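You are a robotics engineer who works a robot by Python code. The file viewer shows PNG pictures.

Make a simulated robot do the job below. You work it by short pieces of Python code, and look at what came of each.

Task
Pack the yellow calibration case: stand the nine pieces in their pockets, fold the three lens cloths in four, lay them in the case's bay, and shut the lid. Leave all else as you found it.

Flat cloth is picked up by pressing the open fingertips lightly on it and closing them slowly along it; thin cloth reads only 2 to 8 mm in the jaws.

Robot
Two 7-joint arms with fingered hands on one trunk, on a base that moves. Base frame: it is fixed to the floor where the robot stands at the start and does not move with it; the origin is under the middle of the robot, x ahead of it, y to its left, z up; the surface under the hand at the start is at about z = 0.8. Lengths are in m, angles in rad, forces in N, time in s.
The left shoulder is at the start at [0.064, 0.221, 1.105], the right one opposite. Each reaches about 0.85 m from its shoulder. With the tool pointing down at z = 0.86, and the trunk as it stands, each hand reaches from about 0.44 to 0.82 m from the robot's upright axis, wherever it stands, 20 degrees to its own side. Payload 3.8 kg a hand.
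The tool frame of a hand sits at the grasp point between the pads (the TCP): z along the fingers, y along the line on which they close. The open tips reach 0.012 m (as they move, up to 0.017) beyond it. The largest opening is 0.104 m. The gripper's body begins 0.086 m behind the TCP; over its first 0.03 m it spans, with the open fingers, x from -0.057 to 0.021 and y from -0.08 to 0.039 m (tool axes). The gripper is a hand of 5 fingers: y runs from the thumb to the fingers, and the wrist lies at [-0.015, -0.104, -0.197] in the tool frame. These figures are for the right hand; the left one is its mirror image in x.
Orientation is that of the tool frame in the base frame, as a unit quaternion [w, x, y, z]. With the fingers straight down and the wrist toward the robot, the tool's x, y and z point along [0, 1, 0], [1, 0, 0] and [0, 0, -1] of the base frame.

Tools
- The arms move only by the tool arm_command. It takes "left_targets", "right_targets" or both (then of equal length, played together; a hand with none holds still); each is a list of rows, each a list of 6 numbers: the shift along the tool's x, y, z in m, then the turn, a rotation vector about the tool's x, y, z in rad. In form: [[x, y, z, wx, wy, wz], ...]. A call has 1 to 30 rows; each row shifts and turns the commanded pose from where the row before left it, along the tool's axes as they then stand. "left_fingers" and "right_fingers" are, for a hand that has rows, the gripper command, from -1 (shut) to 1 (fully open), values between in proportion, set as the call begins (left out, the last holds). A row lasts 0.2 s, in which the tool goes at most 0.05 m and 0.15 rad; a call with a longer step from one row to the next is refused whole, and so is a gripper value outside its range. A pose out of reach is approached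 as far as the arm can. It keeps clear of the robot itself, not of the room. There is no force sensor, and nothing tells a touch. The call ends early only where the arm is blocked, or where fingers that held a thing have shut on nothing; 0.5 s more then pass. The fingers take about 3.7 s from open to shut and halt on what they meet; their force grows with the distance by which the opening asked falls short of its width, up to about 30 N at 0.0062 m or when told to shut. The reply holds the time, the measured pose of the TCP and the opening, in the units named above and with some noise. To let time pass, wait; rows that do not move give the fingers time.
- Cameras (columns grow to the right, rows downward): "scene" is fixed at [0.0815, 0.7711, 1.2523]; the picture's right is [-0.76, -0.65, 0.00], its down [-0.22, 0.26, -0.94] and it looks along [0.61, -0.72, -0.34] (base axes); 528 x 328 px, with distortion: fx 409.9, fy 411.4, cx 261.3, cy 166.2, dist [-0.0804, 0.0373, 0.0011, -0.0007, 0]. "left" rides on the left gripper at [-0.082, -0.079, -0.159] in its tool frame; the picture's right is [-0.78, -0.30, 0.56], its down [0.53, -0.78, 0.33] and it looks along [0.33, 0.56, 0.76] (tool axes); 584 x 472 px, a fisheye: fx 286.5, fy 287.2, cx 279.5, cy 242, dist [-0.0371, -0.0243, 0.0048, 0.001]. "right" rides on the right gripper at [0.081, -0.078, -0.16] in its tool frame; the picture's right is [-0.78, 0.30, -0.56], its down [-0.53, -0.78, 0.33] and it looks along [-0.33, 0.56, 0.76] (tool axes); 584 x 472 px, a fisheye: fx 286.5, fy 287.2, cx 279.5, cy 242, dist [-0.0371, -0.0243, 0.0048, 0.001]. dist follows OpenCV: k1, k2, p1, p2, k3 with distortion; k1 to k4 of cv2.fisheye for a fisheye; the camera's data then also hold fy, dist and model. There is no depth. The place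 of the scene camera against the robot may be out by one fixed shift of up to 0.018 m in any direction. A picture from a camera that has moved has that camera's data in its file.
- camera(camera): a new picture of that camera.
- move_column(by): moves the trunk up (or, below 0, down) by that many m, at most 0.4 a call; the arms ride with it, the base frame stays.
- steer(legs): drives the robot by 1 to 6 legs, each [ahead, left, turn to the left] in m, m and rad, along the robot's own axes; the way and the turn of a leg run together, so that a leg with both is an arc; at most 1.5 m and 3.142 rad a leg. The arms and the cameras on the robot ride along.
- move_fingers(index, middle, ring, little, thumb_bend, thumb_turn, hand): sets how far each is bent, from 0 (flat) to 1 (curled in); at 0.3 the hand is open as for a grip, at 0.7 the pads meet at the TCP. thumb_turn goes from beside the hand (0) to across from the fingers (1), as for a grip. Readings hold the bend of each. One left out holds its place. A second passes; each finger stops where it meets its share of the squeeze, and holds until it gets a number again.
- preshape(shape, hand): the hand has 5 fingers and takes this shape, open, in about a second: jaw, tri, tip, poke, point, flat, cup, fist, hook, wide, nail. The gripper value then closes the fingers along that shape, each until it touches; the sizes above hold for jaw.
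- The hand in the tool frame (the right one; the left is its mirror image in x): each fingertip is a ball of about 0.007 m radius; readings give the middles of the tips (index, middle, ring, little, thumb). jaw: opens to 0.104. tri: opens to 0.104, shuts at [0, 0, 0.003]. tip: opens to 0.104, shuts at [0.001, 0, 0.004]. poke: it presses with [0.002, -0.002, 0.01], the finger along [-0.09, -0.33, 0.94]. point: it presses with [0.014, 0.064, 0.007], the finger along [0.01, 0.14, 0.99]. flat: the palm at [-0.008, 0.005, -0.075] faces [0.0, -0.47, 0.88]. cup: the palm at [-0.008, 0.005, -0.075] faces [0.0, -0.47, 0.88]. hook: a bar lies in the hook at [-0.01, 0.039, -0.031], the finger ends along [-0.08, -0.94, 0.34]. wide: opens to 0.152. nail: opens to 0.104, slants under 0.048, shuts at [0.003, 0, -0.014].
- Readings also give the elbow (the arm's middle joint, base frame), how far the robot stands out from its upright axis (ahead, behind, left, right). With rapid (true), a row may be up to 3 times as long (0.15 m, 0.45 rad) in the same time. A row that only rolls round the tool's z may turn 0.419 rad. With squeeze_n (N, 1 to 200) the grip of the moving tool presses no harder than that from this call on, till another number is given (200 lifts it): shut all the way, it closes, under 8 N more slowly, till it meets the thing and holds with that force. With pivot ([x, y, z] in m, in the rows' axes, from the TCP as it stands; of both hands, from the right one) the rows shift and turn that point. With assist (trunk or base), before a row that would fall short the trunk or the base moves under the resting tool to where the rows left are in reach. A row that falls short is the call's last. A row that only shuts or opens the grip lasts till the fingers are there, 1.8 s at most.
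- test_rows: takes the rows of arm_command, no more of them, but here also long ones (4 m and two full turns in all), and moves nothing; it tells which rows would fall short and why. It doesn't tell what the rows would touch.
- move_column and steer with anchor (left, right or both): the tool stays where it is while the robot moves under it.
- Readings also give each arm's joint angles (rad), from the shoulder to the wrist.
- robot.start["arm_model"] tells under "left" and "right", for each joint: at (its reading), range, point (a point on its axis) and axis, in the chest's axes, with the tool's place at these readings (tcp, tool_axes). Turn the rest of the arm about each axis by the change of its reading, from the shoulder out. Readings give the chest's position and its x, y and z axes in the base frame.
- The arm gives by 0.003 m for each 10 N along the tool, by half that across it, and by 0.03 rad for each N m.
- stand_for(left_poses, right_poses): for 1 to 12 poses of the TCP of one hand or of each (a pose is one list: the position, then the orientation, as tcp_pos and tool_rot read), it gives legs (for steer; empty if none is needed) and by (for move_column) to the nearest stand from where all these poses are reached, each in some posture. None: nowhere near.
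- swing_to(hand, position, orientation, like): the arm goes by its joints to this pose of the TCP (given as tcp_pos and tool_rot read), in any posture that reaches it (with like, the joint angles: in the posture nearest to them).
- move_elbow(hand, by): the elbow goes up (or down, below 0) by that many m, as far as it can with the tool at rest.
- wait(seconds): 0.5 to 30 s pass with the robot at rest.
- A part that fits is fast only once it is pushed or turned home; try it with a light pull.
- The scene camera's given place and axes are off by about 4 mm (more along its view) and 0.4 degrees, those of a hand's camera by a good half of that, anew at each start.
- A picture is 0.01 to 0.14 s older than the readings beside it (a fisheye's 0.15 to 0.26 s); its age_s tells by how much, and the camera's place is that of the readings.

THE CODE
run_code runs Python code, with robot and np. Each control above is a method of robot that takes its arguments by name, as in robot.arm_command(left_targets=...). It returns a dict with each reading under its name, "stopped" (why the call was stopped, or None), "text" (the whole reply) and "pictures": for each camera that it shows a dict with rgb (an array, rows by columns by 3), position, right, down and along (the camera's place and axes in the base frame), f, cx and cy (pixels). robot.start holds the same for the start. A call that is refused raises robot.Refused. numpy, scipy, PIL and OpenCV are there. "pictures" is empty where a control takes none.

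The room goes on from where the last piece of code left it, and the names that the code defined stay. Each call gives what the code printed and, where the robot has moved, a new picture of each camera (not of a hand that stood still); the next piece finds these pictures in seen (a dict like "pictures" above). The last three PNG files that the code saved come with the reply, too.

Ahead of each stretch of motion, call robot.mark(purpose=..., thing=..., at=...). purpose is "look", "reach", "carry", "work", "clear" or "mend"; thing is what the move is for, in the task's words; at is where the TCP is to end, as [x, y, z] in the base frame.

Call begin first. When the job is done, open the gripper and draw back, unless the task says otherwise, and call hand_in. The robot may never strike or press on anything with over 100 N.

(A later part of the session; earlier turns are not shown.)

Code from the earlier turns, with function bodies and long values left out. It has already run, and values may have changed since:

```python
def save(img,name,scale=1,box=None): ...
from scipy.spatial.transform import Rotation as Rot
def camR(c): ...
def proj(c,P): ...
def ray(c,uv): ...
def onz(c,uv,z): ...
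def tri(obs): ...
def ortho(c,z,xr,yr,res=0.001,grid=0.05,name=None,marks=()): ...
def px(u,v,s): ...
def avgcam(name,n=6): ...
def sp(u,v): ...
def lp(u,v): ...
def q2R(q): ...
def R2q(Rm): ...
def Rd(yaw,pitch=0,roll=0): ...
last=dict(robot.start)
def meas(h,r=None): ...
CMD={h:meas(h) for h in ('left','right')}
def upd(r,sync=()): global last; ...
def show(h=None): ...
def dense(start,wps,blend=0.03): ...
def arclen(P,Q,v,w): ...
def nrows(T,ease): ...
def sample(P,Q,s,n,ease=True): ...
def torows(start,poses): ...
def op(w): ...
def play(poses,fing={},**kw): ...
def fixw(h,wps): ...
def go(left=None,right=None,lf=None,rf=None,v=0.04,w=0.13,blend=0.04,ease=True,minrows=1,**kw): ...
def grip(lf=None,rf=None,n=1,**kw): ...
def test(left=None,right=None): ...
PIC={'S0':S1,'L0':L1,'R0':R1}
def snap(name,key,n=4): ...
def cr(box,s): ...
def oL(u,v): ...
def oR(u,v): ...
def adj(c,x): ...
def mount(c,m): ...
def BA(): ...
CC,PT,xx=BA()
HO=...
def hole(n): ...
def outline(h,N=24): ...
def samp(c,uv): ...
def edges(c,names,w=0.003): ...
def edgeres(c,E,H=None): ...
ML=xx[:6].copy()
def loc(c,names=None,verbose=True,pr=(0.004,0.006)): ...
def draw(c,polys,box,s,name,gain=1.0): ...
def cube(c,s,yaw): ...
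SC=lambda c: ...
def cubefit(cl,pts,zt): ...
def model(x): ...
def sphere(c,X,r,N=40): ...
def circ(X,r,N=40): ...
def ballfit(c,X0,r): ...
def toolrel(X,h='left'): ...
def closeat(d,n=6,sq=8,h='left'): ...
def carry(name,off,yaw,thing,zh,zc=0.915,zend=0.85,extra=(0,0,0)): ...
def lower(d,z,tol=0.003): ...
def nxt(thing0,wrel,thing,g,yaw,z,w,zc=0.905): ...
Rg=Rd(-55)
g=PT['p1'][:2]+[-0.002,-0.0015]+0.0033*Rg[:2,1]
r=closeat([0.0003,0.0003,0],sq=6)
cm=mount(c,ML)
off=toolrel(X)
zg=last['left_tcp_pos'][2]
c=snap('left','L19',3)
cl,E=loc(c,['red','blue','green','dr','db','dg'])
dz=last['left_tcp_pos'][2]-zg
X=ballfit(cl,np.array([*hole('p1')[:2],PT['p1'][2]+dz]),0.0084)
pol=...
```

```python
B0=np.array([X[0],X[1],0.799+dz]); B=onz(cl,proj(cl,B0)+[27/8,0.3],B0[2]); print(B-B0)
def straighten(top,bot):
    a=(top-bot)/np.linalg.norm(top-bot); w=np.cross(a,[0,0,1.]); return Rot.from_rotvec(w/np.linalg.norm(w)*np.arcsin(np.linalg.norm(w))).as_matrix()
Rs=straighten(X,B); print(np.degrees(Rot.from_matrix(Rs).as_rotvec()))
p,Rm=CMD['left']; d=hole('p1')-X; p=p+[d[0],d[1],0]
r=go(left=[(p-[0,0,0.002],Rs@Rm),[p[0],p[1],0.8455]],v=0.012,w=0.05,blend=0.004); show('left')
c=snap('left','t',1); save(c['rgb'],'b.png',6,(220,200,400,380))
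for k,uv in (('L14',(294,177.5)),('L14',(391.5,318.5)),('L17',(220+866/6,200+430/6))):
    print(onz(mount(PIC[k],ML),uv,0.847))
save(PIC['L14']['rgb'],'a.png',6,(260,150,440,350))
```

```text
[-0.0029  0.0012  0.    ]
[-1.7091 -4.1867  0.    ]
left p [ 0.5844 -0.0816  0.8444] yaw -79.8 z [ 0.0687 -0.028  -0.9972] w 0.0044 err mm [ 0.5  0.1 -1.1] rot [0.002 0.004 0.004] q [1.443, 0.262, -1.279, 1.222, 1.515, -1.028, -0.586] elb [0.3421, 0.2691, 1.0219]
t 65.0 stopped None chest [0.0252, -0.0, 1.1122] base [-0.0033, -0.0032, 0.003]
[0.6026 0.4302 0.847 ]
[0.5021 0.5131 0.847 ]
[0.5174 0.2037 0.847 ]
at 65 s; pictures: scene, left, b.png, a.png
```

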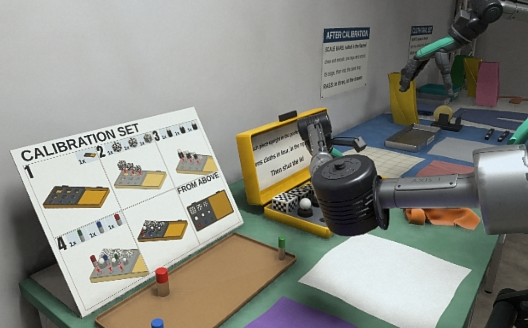

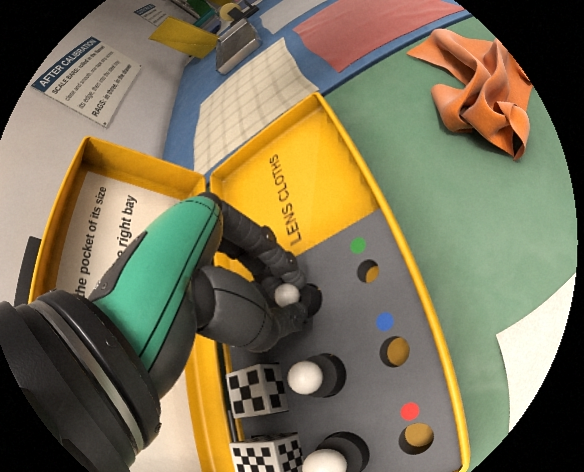

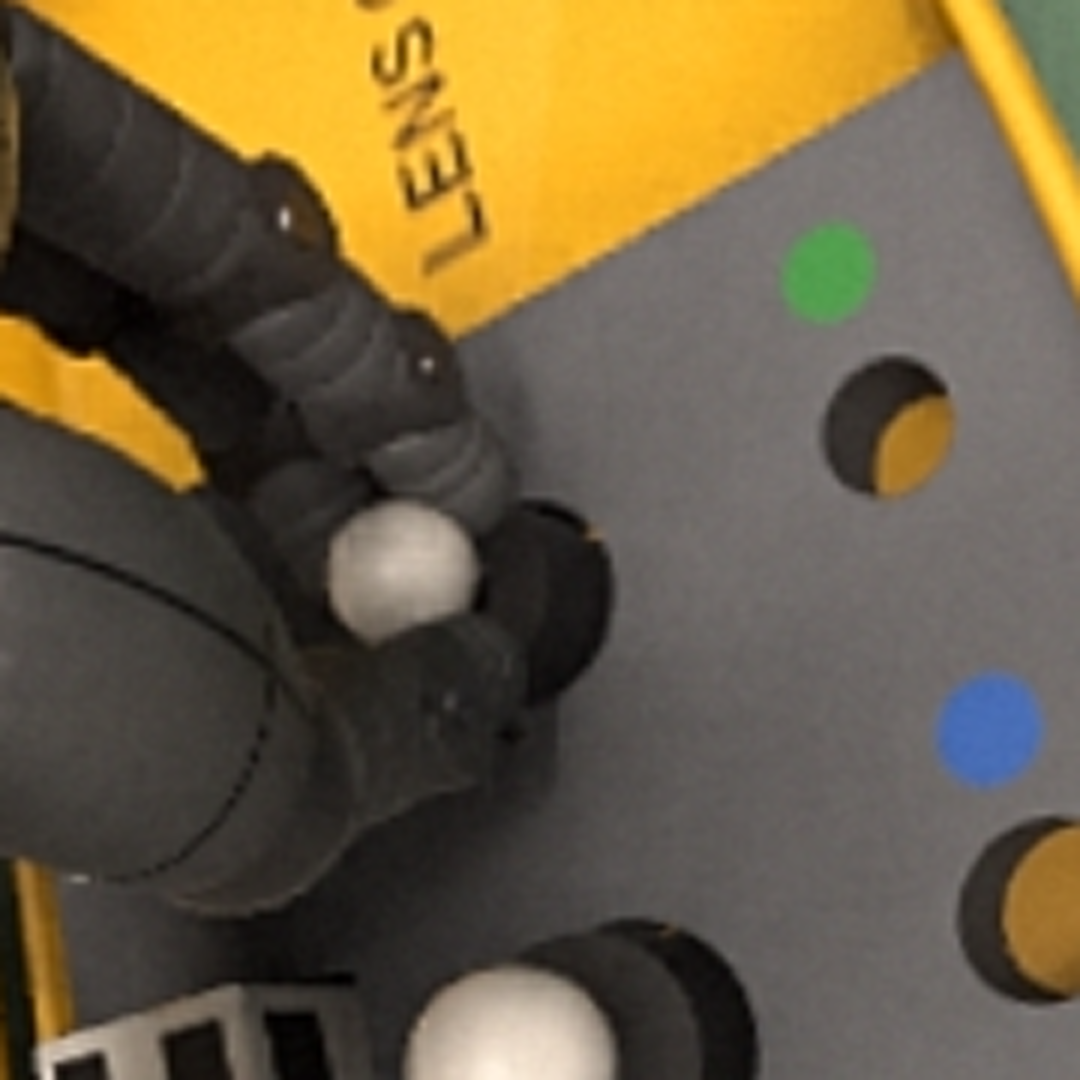

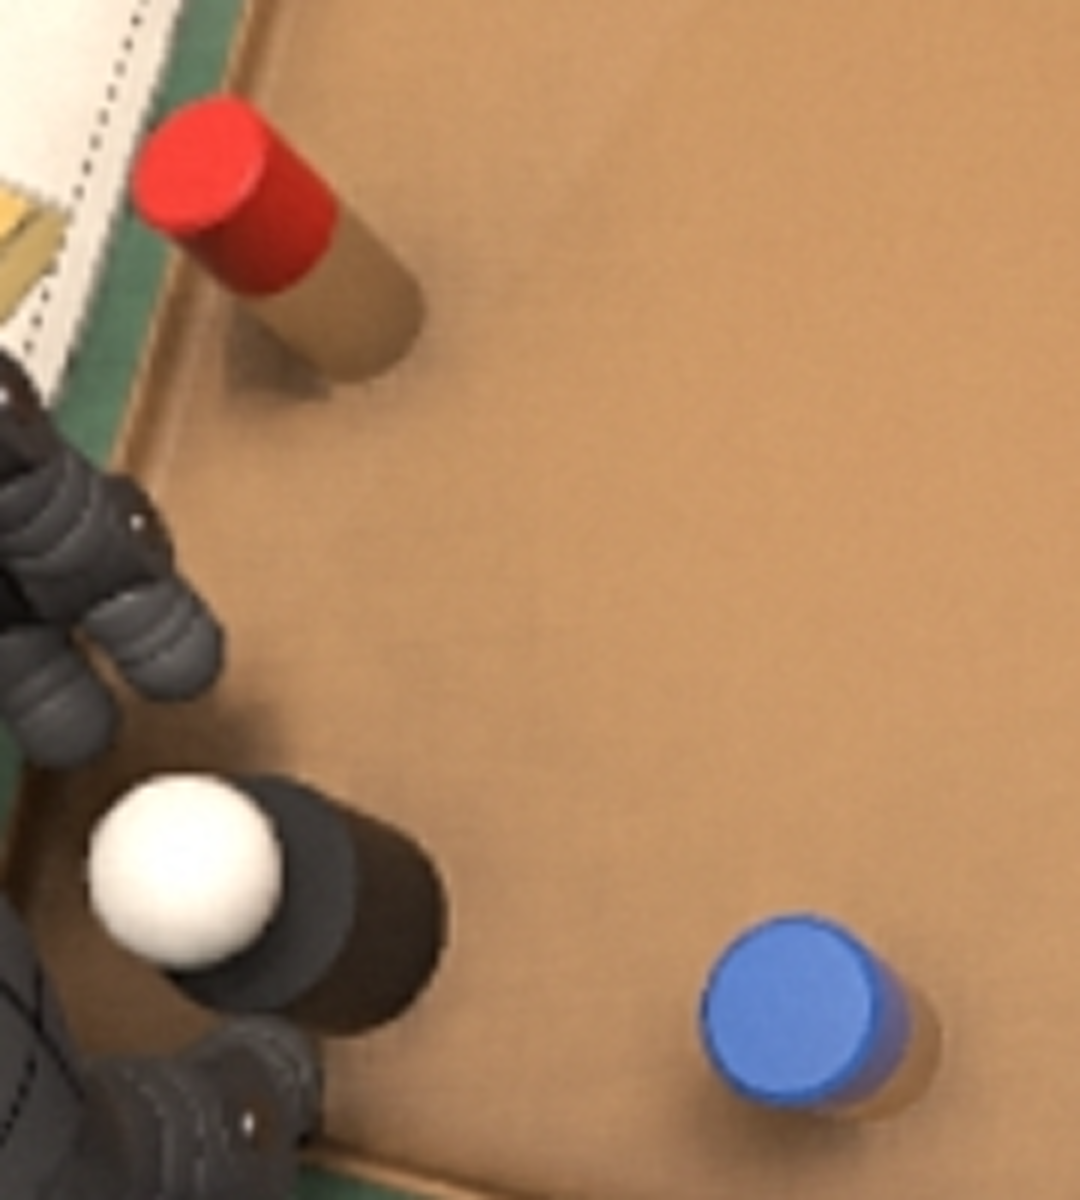

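```python
def capfit(c,X0,r,col):
    """fit a coloured cap's silhouette (cylinder r, 0.019 long); returns top centre at height X0[2], and tilt"""
    im=c['rgb'].astype(np.float32); k={'red':0,'green':1,'blue':2}[col]
    o=[j for j in range(3) if j!=k]; m=(im[...,k]-np.maximum(im[...,o[0]],im[...,o[1]]))/(im[...,k]+8)
    return m
Rg=Rd(-50); g=np.array([0.6040,0.4303])+0.0033*Rg[:2,1]+0.0005*Rg[:2,0]
nxt('small ball post',0.027,'red pin',g,-50,0.841,0.04)
c=snap('left','L20',2); cm=mount(c,ML)
def pinpol(X,r,rs=None,ax=(0,0,1)):
    ax=np.array(ax,float); X=np.array(X)
    return [(circ(X,r),(0,255,0)),(circ(X-0.019*ax,r),(255,255,0)),(circ(X-0.048*ax,rs or r-0.0006),(0,255,255))]
draw(cm,pinpol([0.604,0.4303,0.847],0.0105),(240,230,380,360),8,'a.png',1.2)
```

```text
left p [0.6064 0.4295 0.8405] yaw -50.2 z [ 0.0019  0.0007 -1.    ] w 0.0375 err mm [-0.1  1.4 -0.5] rot [ 0.001 -0.002 -0.004] q [1.337, 1.03, -1.068, 0.983, 1.88, -1.218, -1.08] elb [0.227, 0.458, 1.0479]
t 70.0 stopped None chest [0.0246, -0.0002, 1.1135] base [-0.0033, -0.0032, 0.003]
[[-0.0091, 0.0266, 0.004], [0.0094, 0.0271, 0.0038], [0.0253, -0.0064, -0.0546], [0.0366, -0.0082, -0.0622], [0.0002, -0.0279, 0.0028]]
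at 70 s; pictures: scene, left, a.png
```

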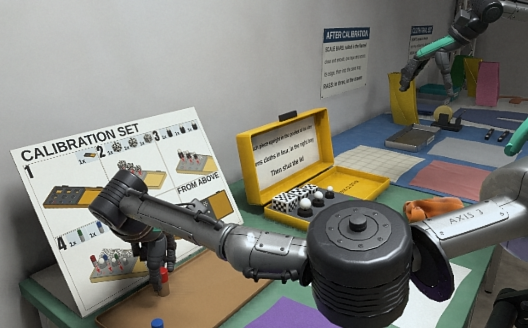

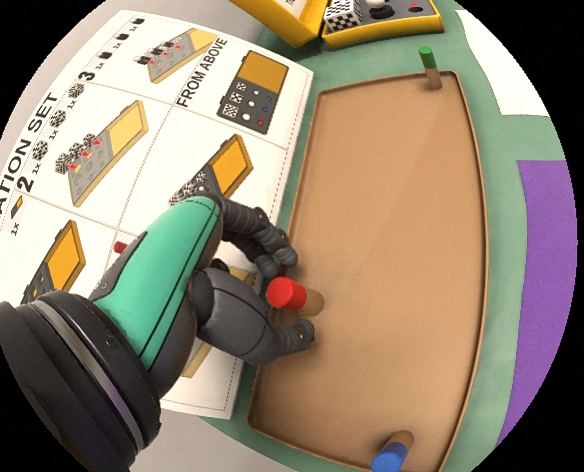

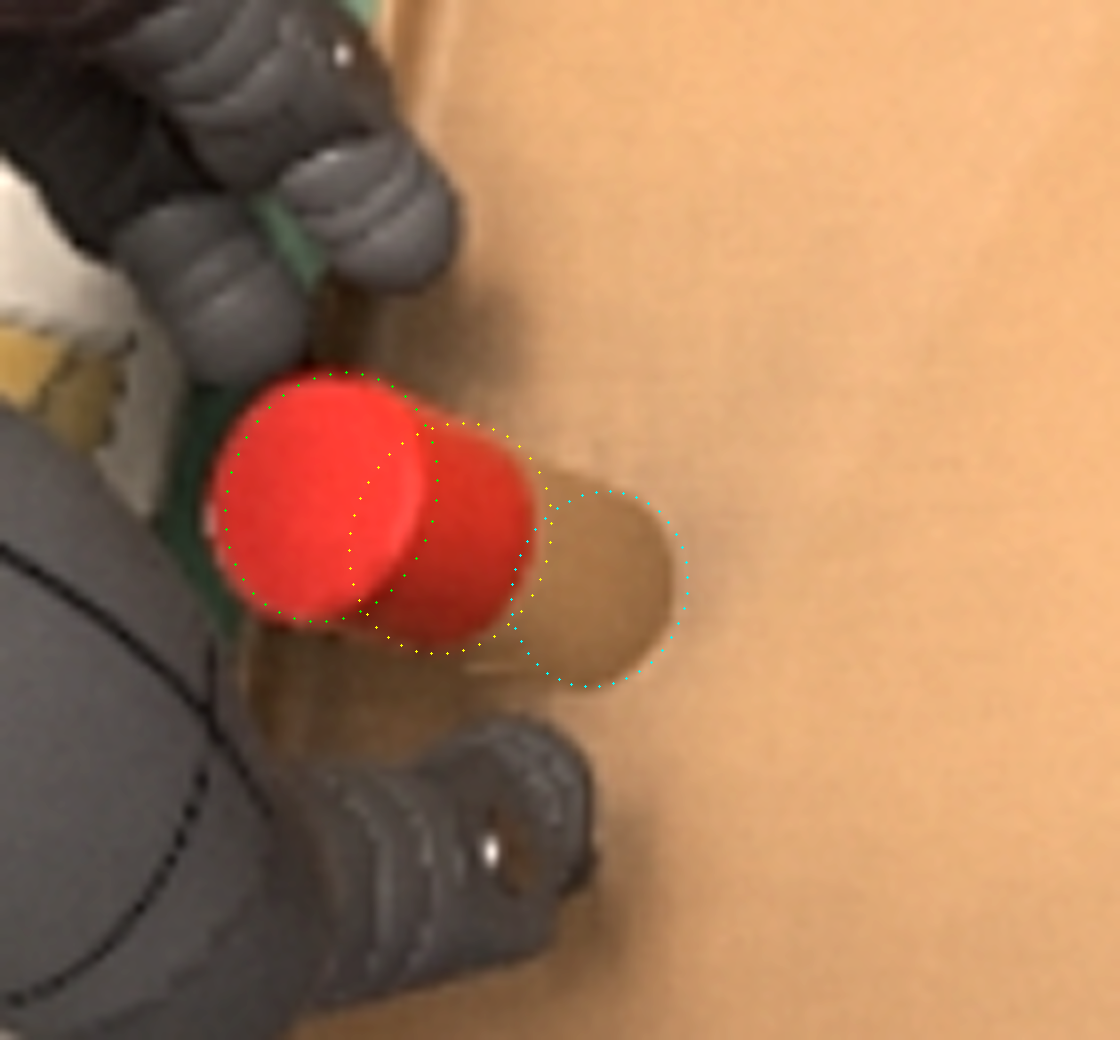

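```python
a8=cr((240,230),8)
X=onz(cm,a8(317,497),0.847); t=toolrel(X); print(X,t)
r=closeat([t[0]+0.0003,t[1]+0.0033,0],sq=6); show('left'); print(r['left_fingertips'])
c=snap('left','L21',2); cm=mount(c,ML); zg=last['left_tcp_pos'][2]
draw(cm,pinpol(X,0.0105),(240,230,380,360),8,'b.png',1.2)
assert 0.004<r['left_width']<0.024 and not r['stopped']
Rp=carry('red',[-0.0003,-0.0033],-80,'red pin',0.869,zc=0.915,extra=(-0.0006,0.0003,0))
c=snap('left','L22',3)
cl,E=loc(c,['blue','green','dr','db','dg'])
dz=last['left_tcp_pos'][2]-zg
draw(cl,pinpol([*hole('red')[:2],0.847+dz],0.0105)+[(outline(HO['red'],48)[0],(255,0,255))],(240,230,380,360),8,'a.png',1.2)
```

```text
[0.6051 0.4306 0.847 ] [-0.0003 -0.0017 -0.0065]
left p [0.6075 0.4278 0.8402] yaw -50.2 z [ 0.0019  0.0007 -1.    ] w 0.0093 err mm [-0.1  1.  -0.8] rot [ 0.001 -0.002 -0.004] q [1.337, 1.026, -1.068, 0.983, 1.876, -1.216, -1.077] elb [0.228, 0.4569, 1.0481]
t 71.6 stopped None chest [0.0246, -0.0001, 1.1133] base [-0.0033, -0.0032, 0.003]
[[-0.0088, 0.0128, 0.0053], [0.0091, 0.014, 0.0037], [0.0246, -0.0073, -0.0578], [0.037, -0.0079, -0.0642], [0.0008, -0.0146, 0.0028]]
left p [0.5249 0.0359 0.8674] yaw -79.9 z [-0.004  -0.0004 -1.    ] w 0.0104 err mm [-0.2  0.7 -1.6] rot [-0.     0.004  0.002] q [1.401, 0.668, -1.223, 1.641, 1.616, -1.138, -0.538] elb [0.298, 0.3801, 1.0293]
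t 74.7 stopped None chest [0.0247, 0.0003, 1.1134] base [-0.0033, -0.0032, 0.003]
[[-0.0101, 0.0128, 0.0053], [0.0075, 0.0125, 0.0022], [0.026, -0.0048, -0.0655], [0.0371, -0.0062, -0.0695], [0.0002, -0.0145, 0.003]]
loc [-0.0002 -0.0005  0.0007  0.0014 -0.0023  0.0006] 107 med res mm 0.1818020930625283
at 75 s; pictures: scene, left, b.png, a.png
```

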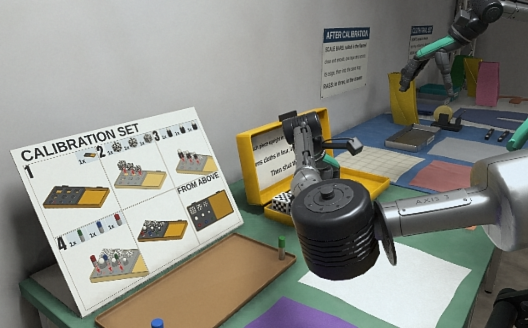

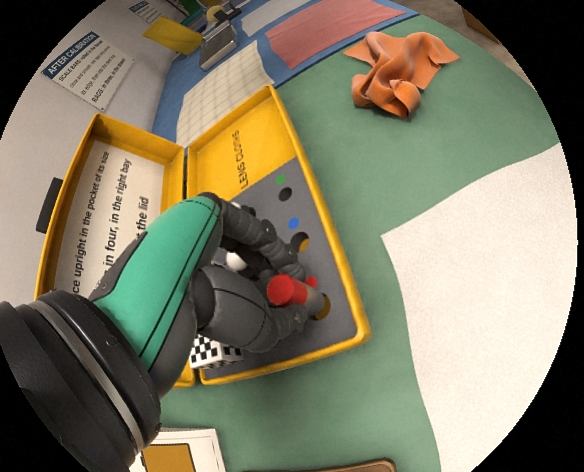

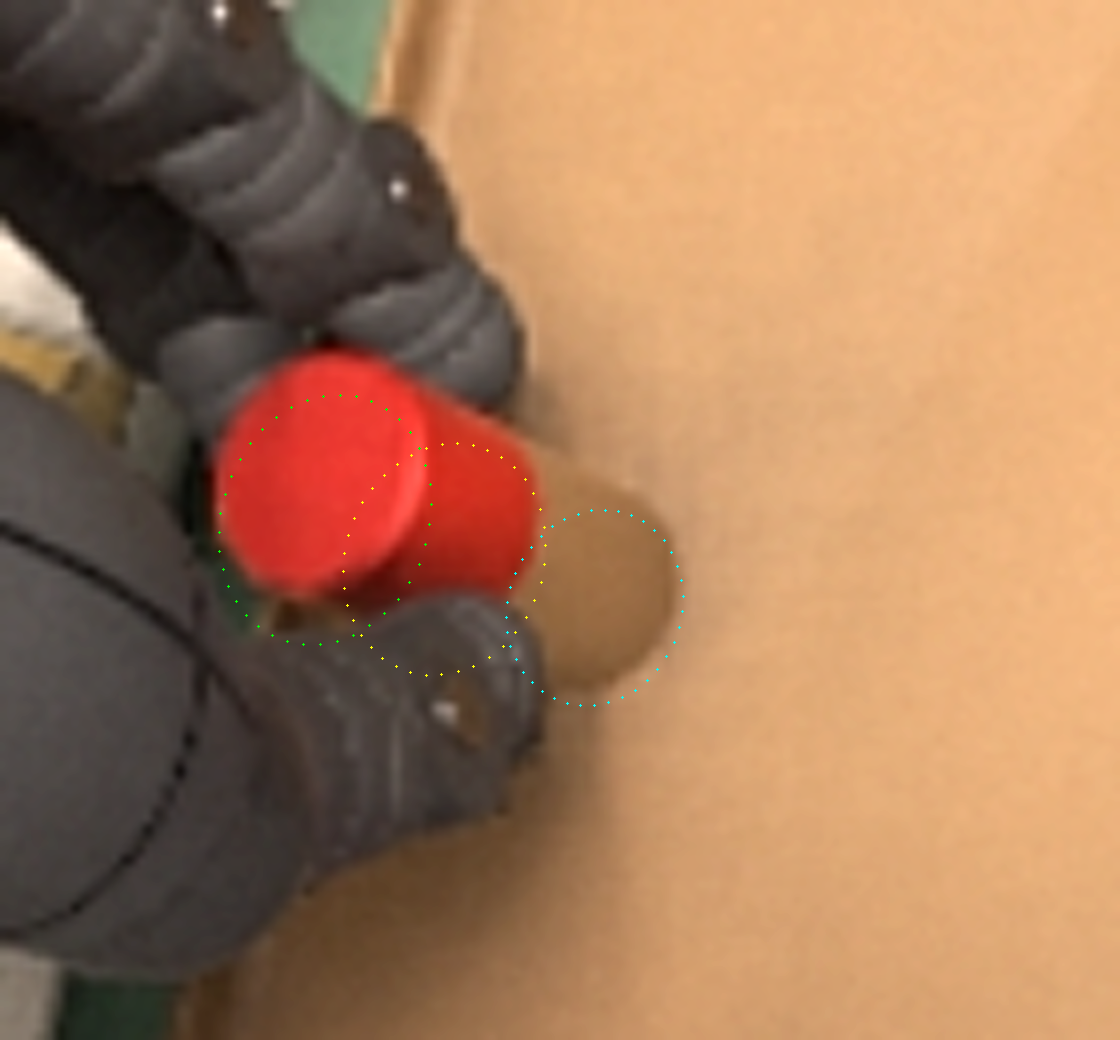

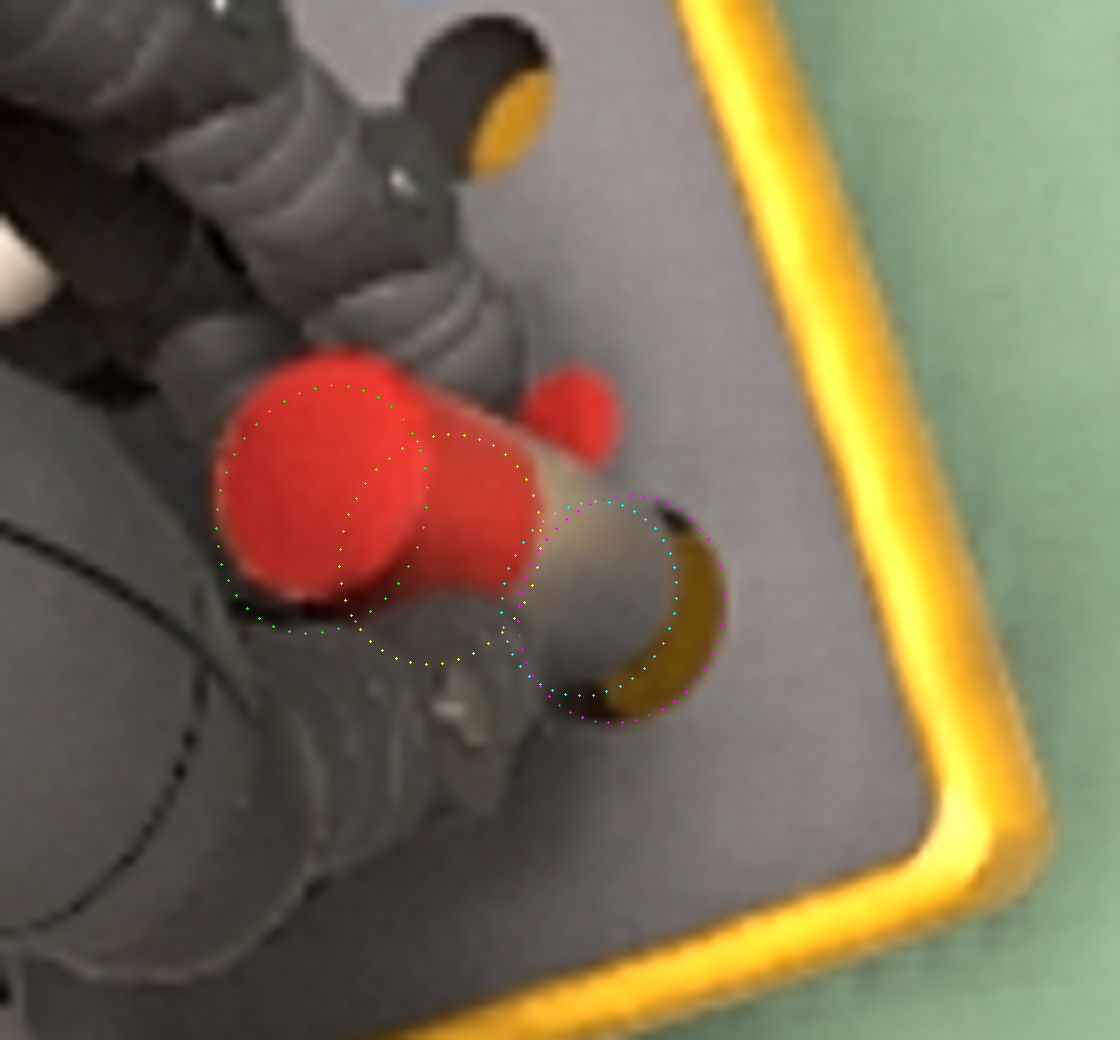

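```python
def pinin(name,dT,dB,z,ztop):
    T0=np.array([*hole(name)[:2],ztop]); B0=T0-[0,0,0.048]
    T=onz(cl,proj(cl,T0)+np.array(dT)/8,T0[2]); B=onz(cl,proj(cl,B0)+np.array(dB)/8,B0[2])
    Rs=straighten(T,B); pm=meas('left')[0]
    B2=pm+Rs@(B-pm); d=hole(name)-B2; print('top',T-T0,'bot',B-B0,'tilt',np.degrees(Rot.from_matrix(Rs).as_rotvec()),'d',d)
    p,Rm=CMD['left']; p=p+[d[0],d[1],0]
    r=go(left=[(p-[0,0,0.001],Rs@Rm),[p[0],p[1],z]],v=0.011,w=0.035,blend=0.002); show('left')
    c=snap('left','t',2); save(c['rgb'],'b.png',6,(220,200,400,380)); return r
r=pinin('red',(-2,-36),(-4,-15),0.8445,0.847+dz)
```

```text
top [-0.0004 -0.0031  0.    ] bot [ 0.0001 -0.0016  0.    ] tilt [-1.7423  0.5723  0.    ] d [ 0.0003  0.0029 -0.0072]
left p [0.526  0.0383 0.8435] yaw -79.9 z [-0.0118 -0.0251 -0.9996] w 0.0111 err mm [ 0.6  0.3 -1. ] rot [0.005 0.002 0.002] q [1.347, 0.674, -1.222, 1.62, 1.621, -1.096, -0.588] elb [0.293, 0.3821, 1.0171]
t 75.9 stopped None chest [0.0249, -0.0001, 1.1134] base [-0.0033, -0.0032, 0.003]
at 76 s; pictures: scene, left, b.png
```

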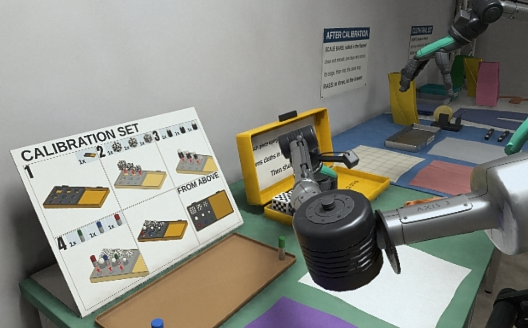

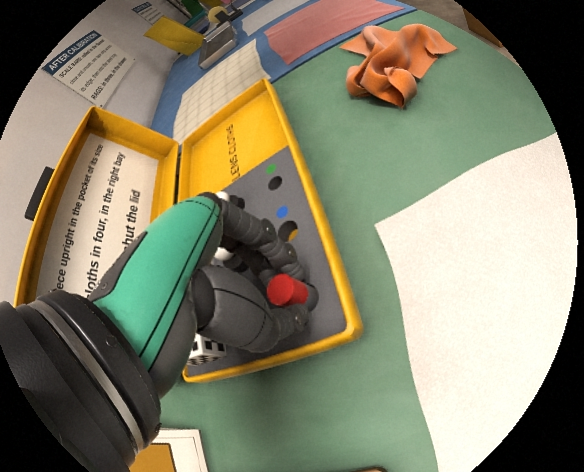

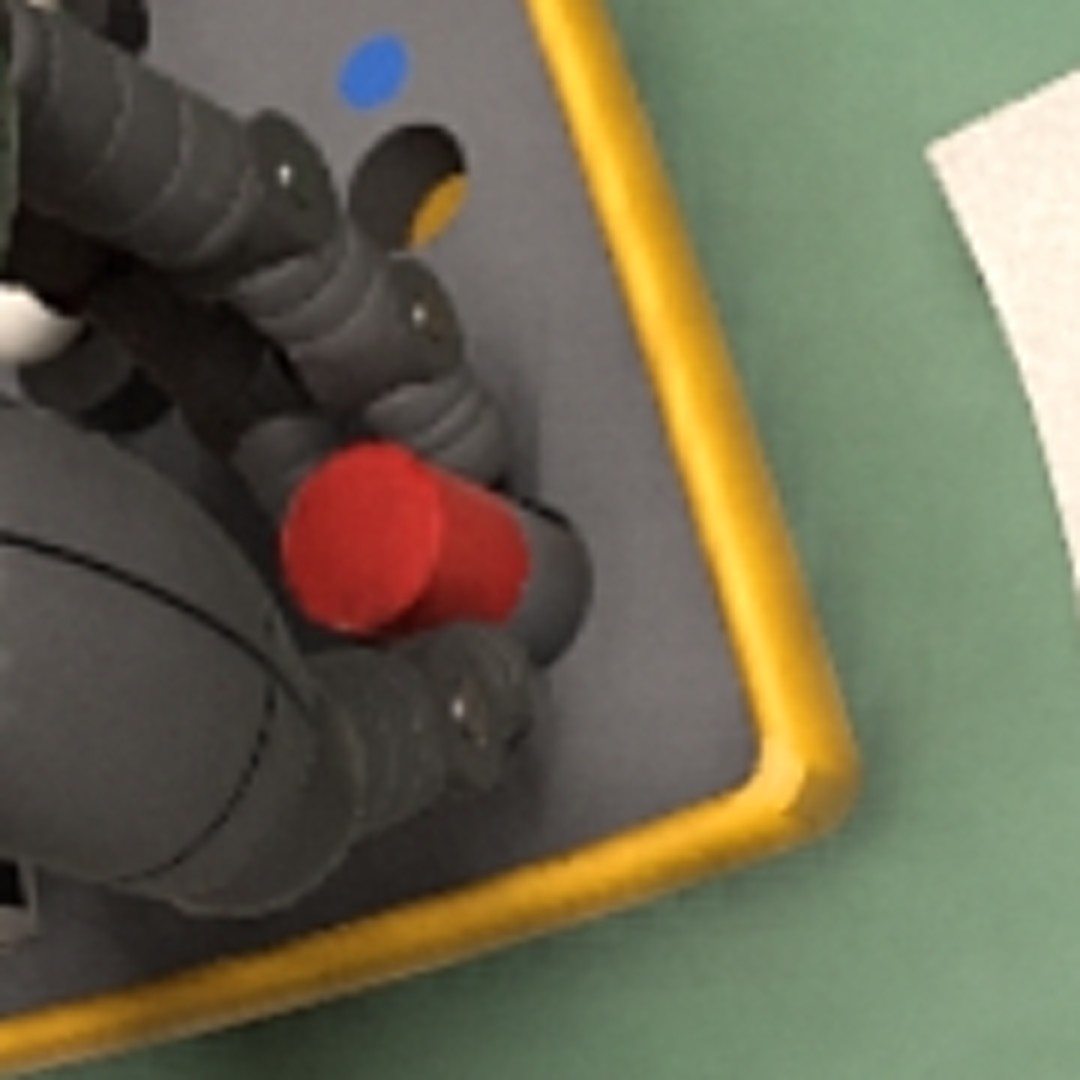

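```python
Rg=Rd(-40); g=np.array([0.5030,0.5128])+0.0008*Rg[:2,1]+[0.0003,-0.001]
nxt('red pin',0.03,'blue pin',g,-40,0.842,0.035)
c=snap('left','L23',2); cm=mount(c,ML)
draw(cm,pinpol([0.503,0.5128,0.8475],0.0087),(240,230,380,360),8,'a.png',1.2)
```

```text
left p [0.5035 0.5116 0.8416] yaw -40.2 z [ 0.0017 -0.0036 -1.    ] w 0.0349 err mm [-0.4  0.3 -0.4] rot [-0.004 -0.002 -0.004] q [1.101, 1.468, -1.033, 1.319, 2.098, -1.054, -1.049] elb [0.117, 0.5091, 1.0831]
t 80.9 stopped None chest [0.025, -0.0, 1.1126] base [-0.0033, -0.0032, 0.003]
[[-0.0093, 0.0241, 0.0033], [0.0083, 0.0244, 0.0044], [0.0251, -0.0079, -0.0558], [0.0358, -0.0089, -0.0619], [0.0008, -0.026, 0.0027]]
at 81 s; pictures: scene, left, a.png
```

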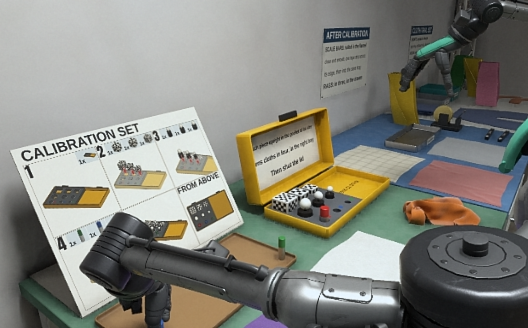

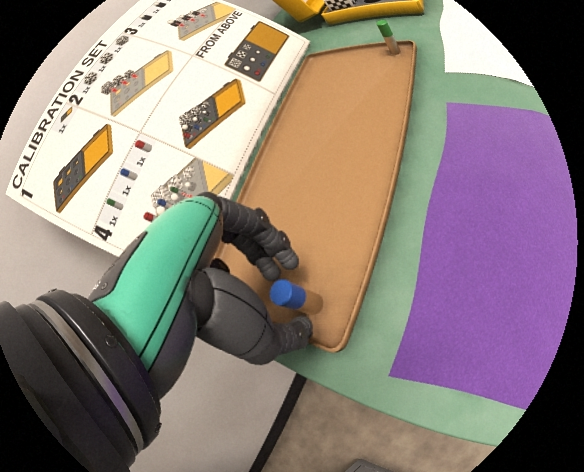

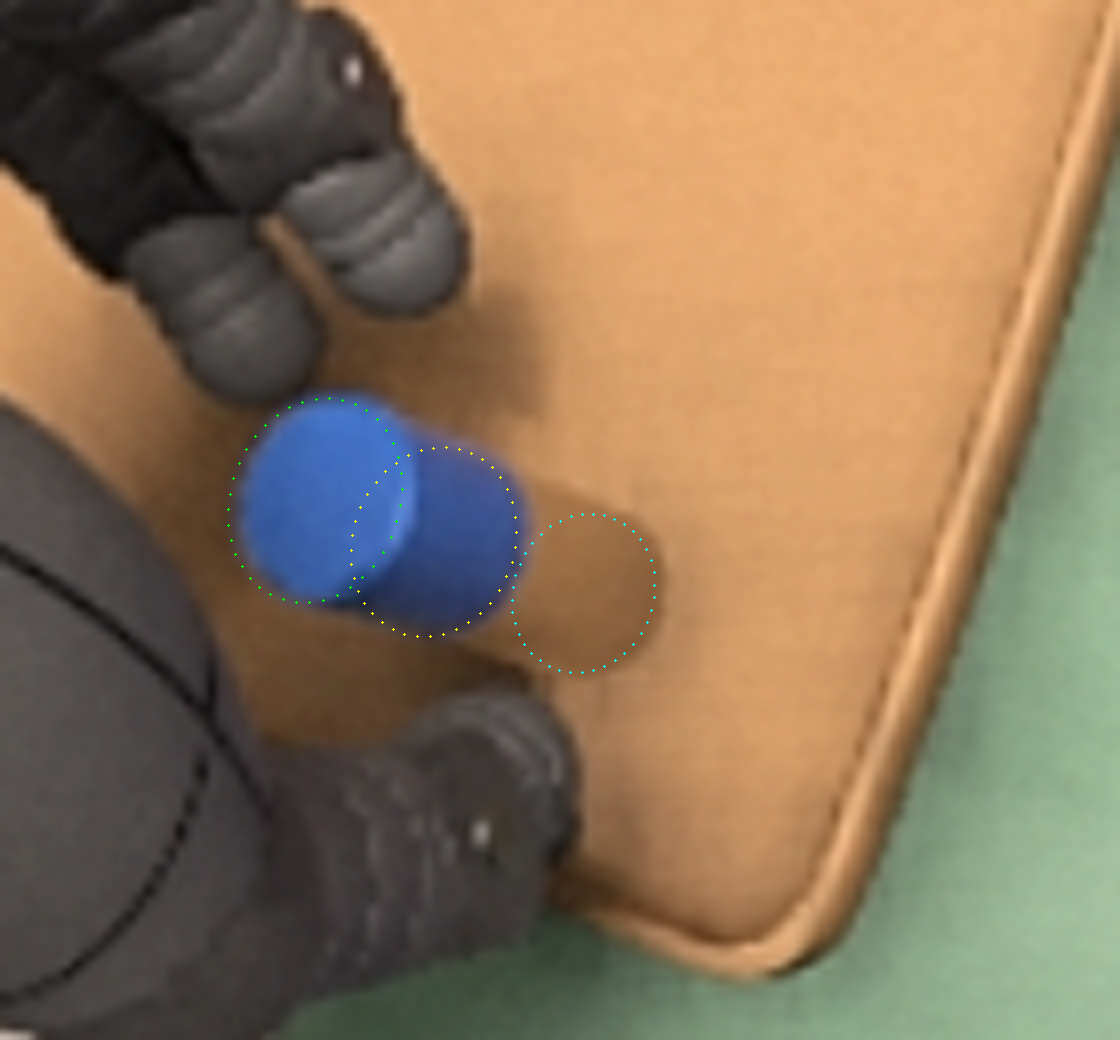

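```python
X=onz(cm,a8(328,496),0.8475); t=toolrel(X); print(X,t)
r=closeat([t[0]+0.0003,t[1]+0.0003,0],sq=6); show('left'); print(r['left_fingertips'])
c=snap('left','L24',2); cm=mount(c,ML); zg=last['left_tcp_pos'][2]
draw(cm,pinpol(X,0.0087),(240,230,380,360),8,'b.png',1.2)
assert 0.002<r['left_width']<0.02 and not r['stopped']
Rp=carry('blue',[-0.0003,-0.0003],-80,'blue pin',0.870,zc=0.915,extra=(-0.0004,0.0005,0))
c=snap('left','L25',3)
cl,E=loc(c,['green','dr','dg'])
dz=last['left_tcp_pos'][2]-zg
draw(cl,pinpol([*hole('blue')[:2],0.8475+dz],0.0087)+[(outline(HO['blue'],48)[0],(255,0,255))],(240,230,380,360),8,'a.png',1.2)
```

```text
[0.5017 0.512  0.8475] [-0.0009 -0.0016 -0.0059]
left p [0.5022 0.5118 0.8413] yaw -40.2 z [ 0.0035 -0.0028 -1.    ] w 0.0112 err mm [-0.3  0.1 -0.7] rot [-0.003 -0.004 -0.004] q [1.098, 1.473, -1.035, 1.325, 2.1, -1.051, -1.051] elb [0.116, 0.5089, 1.0839]
t 82.6 stopped None chest [0.0251, 0.0001, 1.1125] base [-0.0033, -0.0032, 0.003]
[[-0.0089, 0.0092, 0.0041], [0.0079, 0.0126, 0.0047], [0.0251, -0.0079, -0.0558], [0.0372, -0.0071, -0.0634], [-0.0001, -0.0156, 0.0032]]
left p [ 0.5294 -0.0249  0.8693] yaw -80.0 z [-0.004  -0.0003 -1.    ] w 0.0099 err mm [ 0.5 -0.  -0.7] rot [-0.     0.004 -0.   ] q [1.435, 0.499, -1.255, 1.552, 1.552, -1.126, -0.454] elb [0.3221, 0.336, 1.0279]
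t 86.3 stopped None chest [0.0249, 0.0004, 1.1132] base [-0.0033, -0.0032, 0.003]
[[-0.0093, 0.0079, 0.0034], [0.0093, 0.0106, 0.0037], [0.0241, -0.0049, -0.0666], [0.037, -0.0056, -0.0701], [0.0, -0.0157, 0.0029]]
loc [-0.0003  0.0009 -0.0006 -0.0038  0.0008  0.0017] 71 med res mm 0.12622660162665808
at 86 s; pictures: scene, left, b.png, a.png
```

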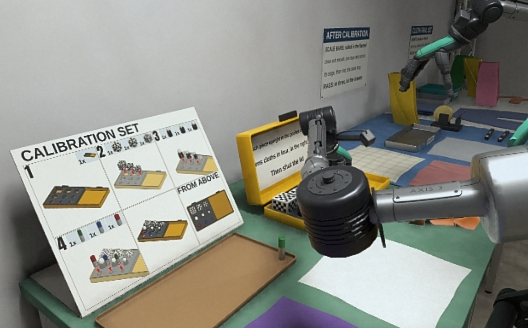

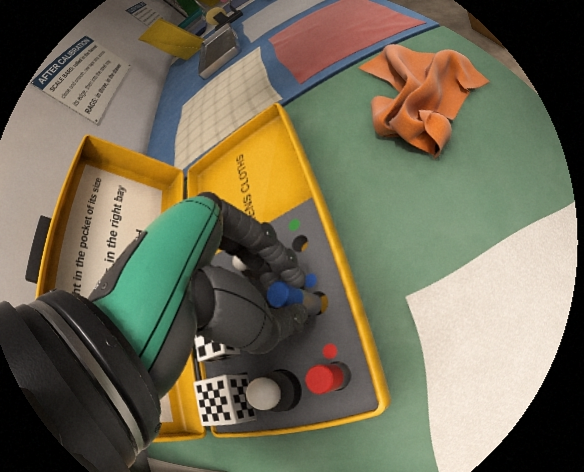

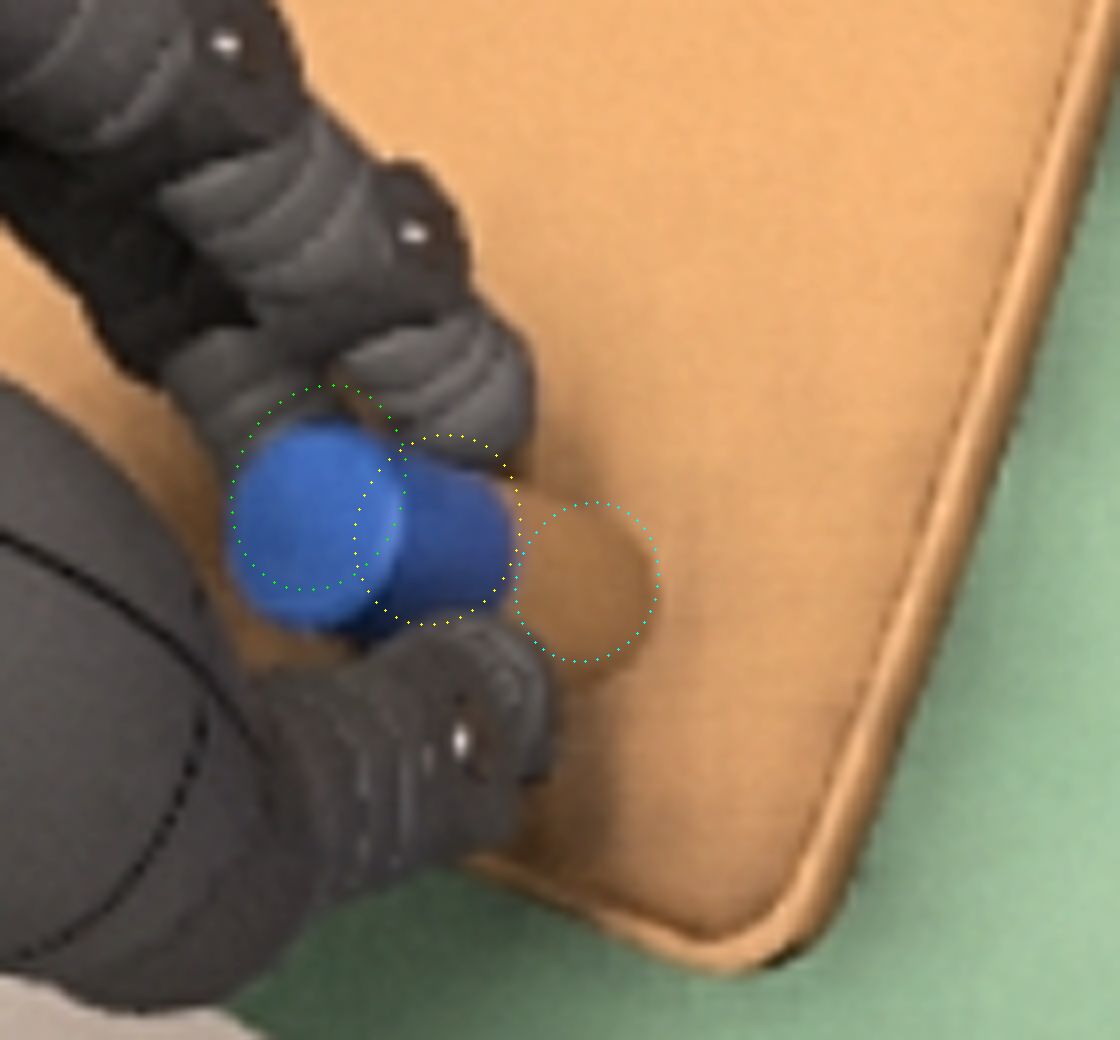

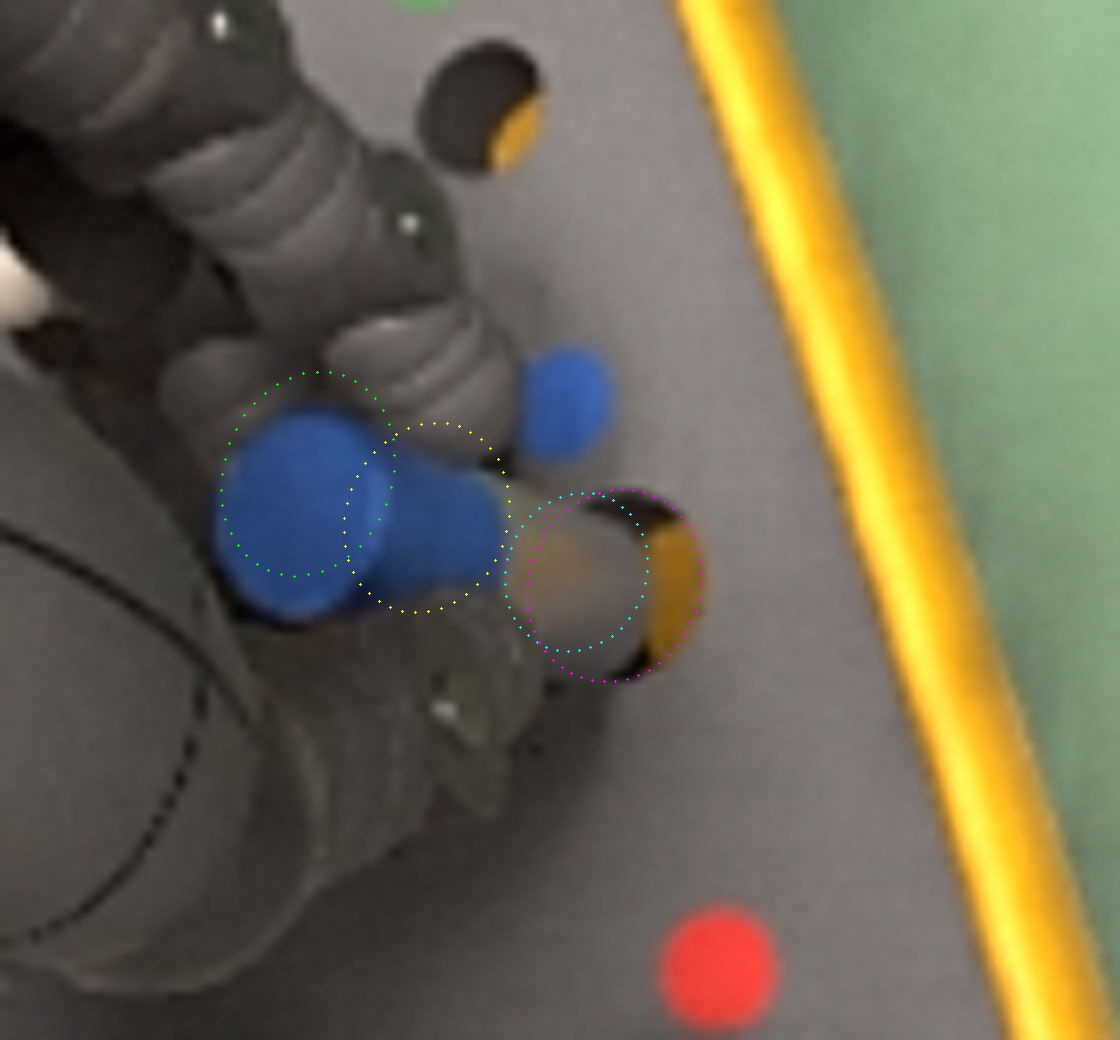

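```python
r=pinin('blue',(-6,41),(0,22),0.8455,0.8475+dz)
assert not r['stopped'] and r['left_tcp_pos'][2]<0.848
Rg=Rd(-55); g=np.array([0.5178,0.2035])+0.0018*Rg[:2,1]+[0.0003,-0.001]
nxt('blue pin',0.027,'green pin',g,-55,0.841,0.03)
c=snap('left','L26',2); cm=mount(c,ML)
draw(cm,pinpol([0.5178,0.2035,0.8465],0.0069),(240,230,380,360),8,'a.png',1.2)
```

```text
top [0.0012 0.0033 0.    ] bot [0.0005 0.0022 0.    ] tilt [ 1.2655 -0.8625  0.    ] d [-0.0011 -0.0031 -0.0086]
left p [ 0.5284 -0.0276  0.8449] yaw -80.0 z [ 0.0122  0.0211 -0.9997] w 0.0096 err mm [ 0.7  0.4 -0.6] rot [-0.001  0.003 -0.   ] q [1.405, 0.489, -1.281, 1.546, 1.499, -1.096, -0.452] elb [0.321, 0.3331, 1.0199]
t 87.5 stopped None chest [0.0248, 0.0001, 1.1132] base [-0.0033, -0.0032, 0.003]
left p [0.5192 0.2011 0.8401] yaw -55.2 z [ 0.0013  0.0025 -1.    ] w 0.0284 err mm [ 0.1  0.1 -0.9] rot [ 0.003 -0.001 -0.003] q [1.26, 1.148, -1.171, 1.861, 1.573, -0.953, -0.36] elb [0.1972, 0.4759, 1.045]
t 91.5 stopped None chest [0.0251, 0.0, 1.1117] base [-0.0033, -0.0032, 0.003]
[[-0.008, 0.022, 0.004], [0.009, 0.0215, 0.004], [0.0254, -0.0068, -0.0554], [0.0354, -0.0082, -0.0623], [0.0001, -0.0228, 0.0039]]
at 91 s; pictures: scene, left, b.png, a.png
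```

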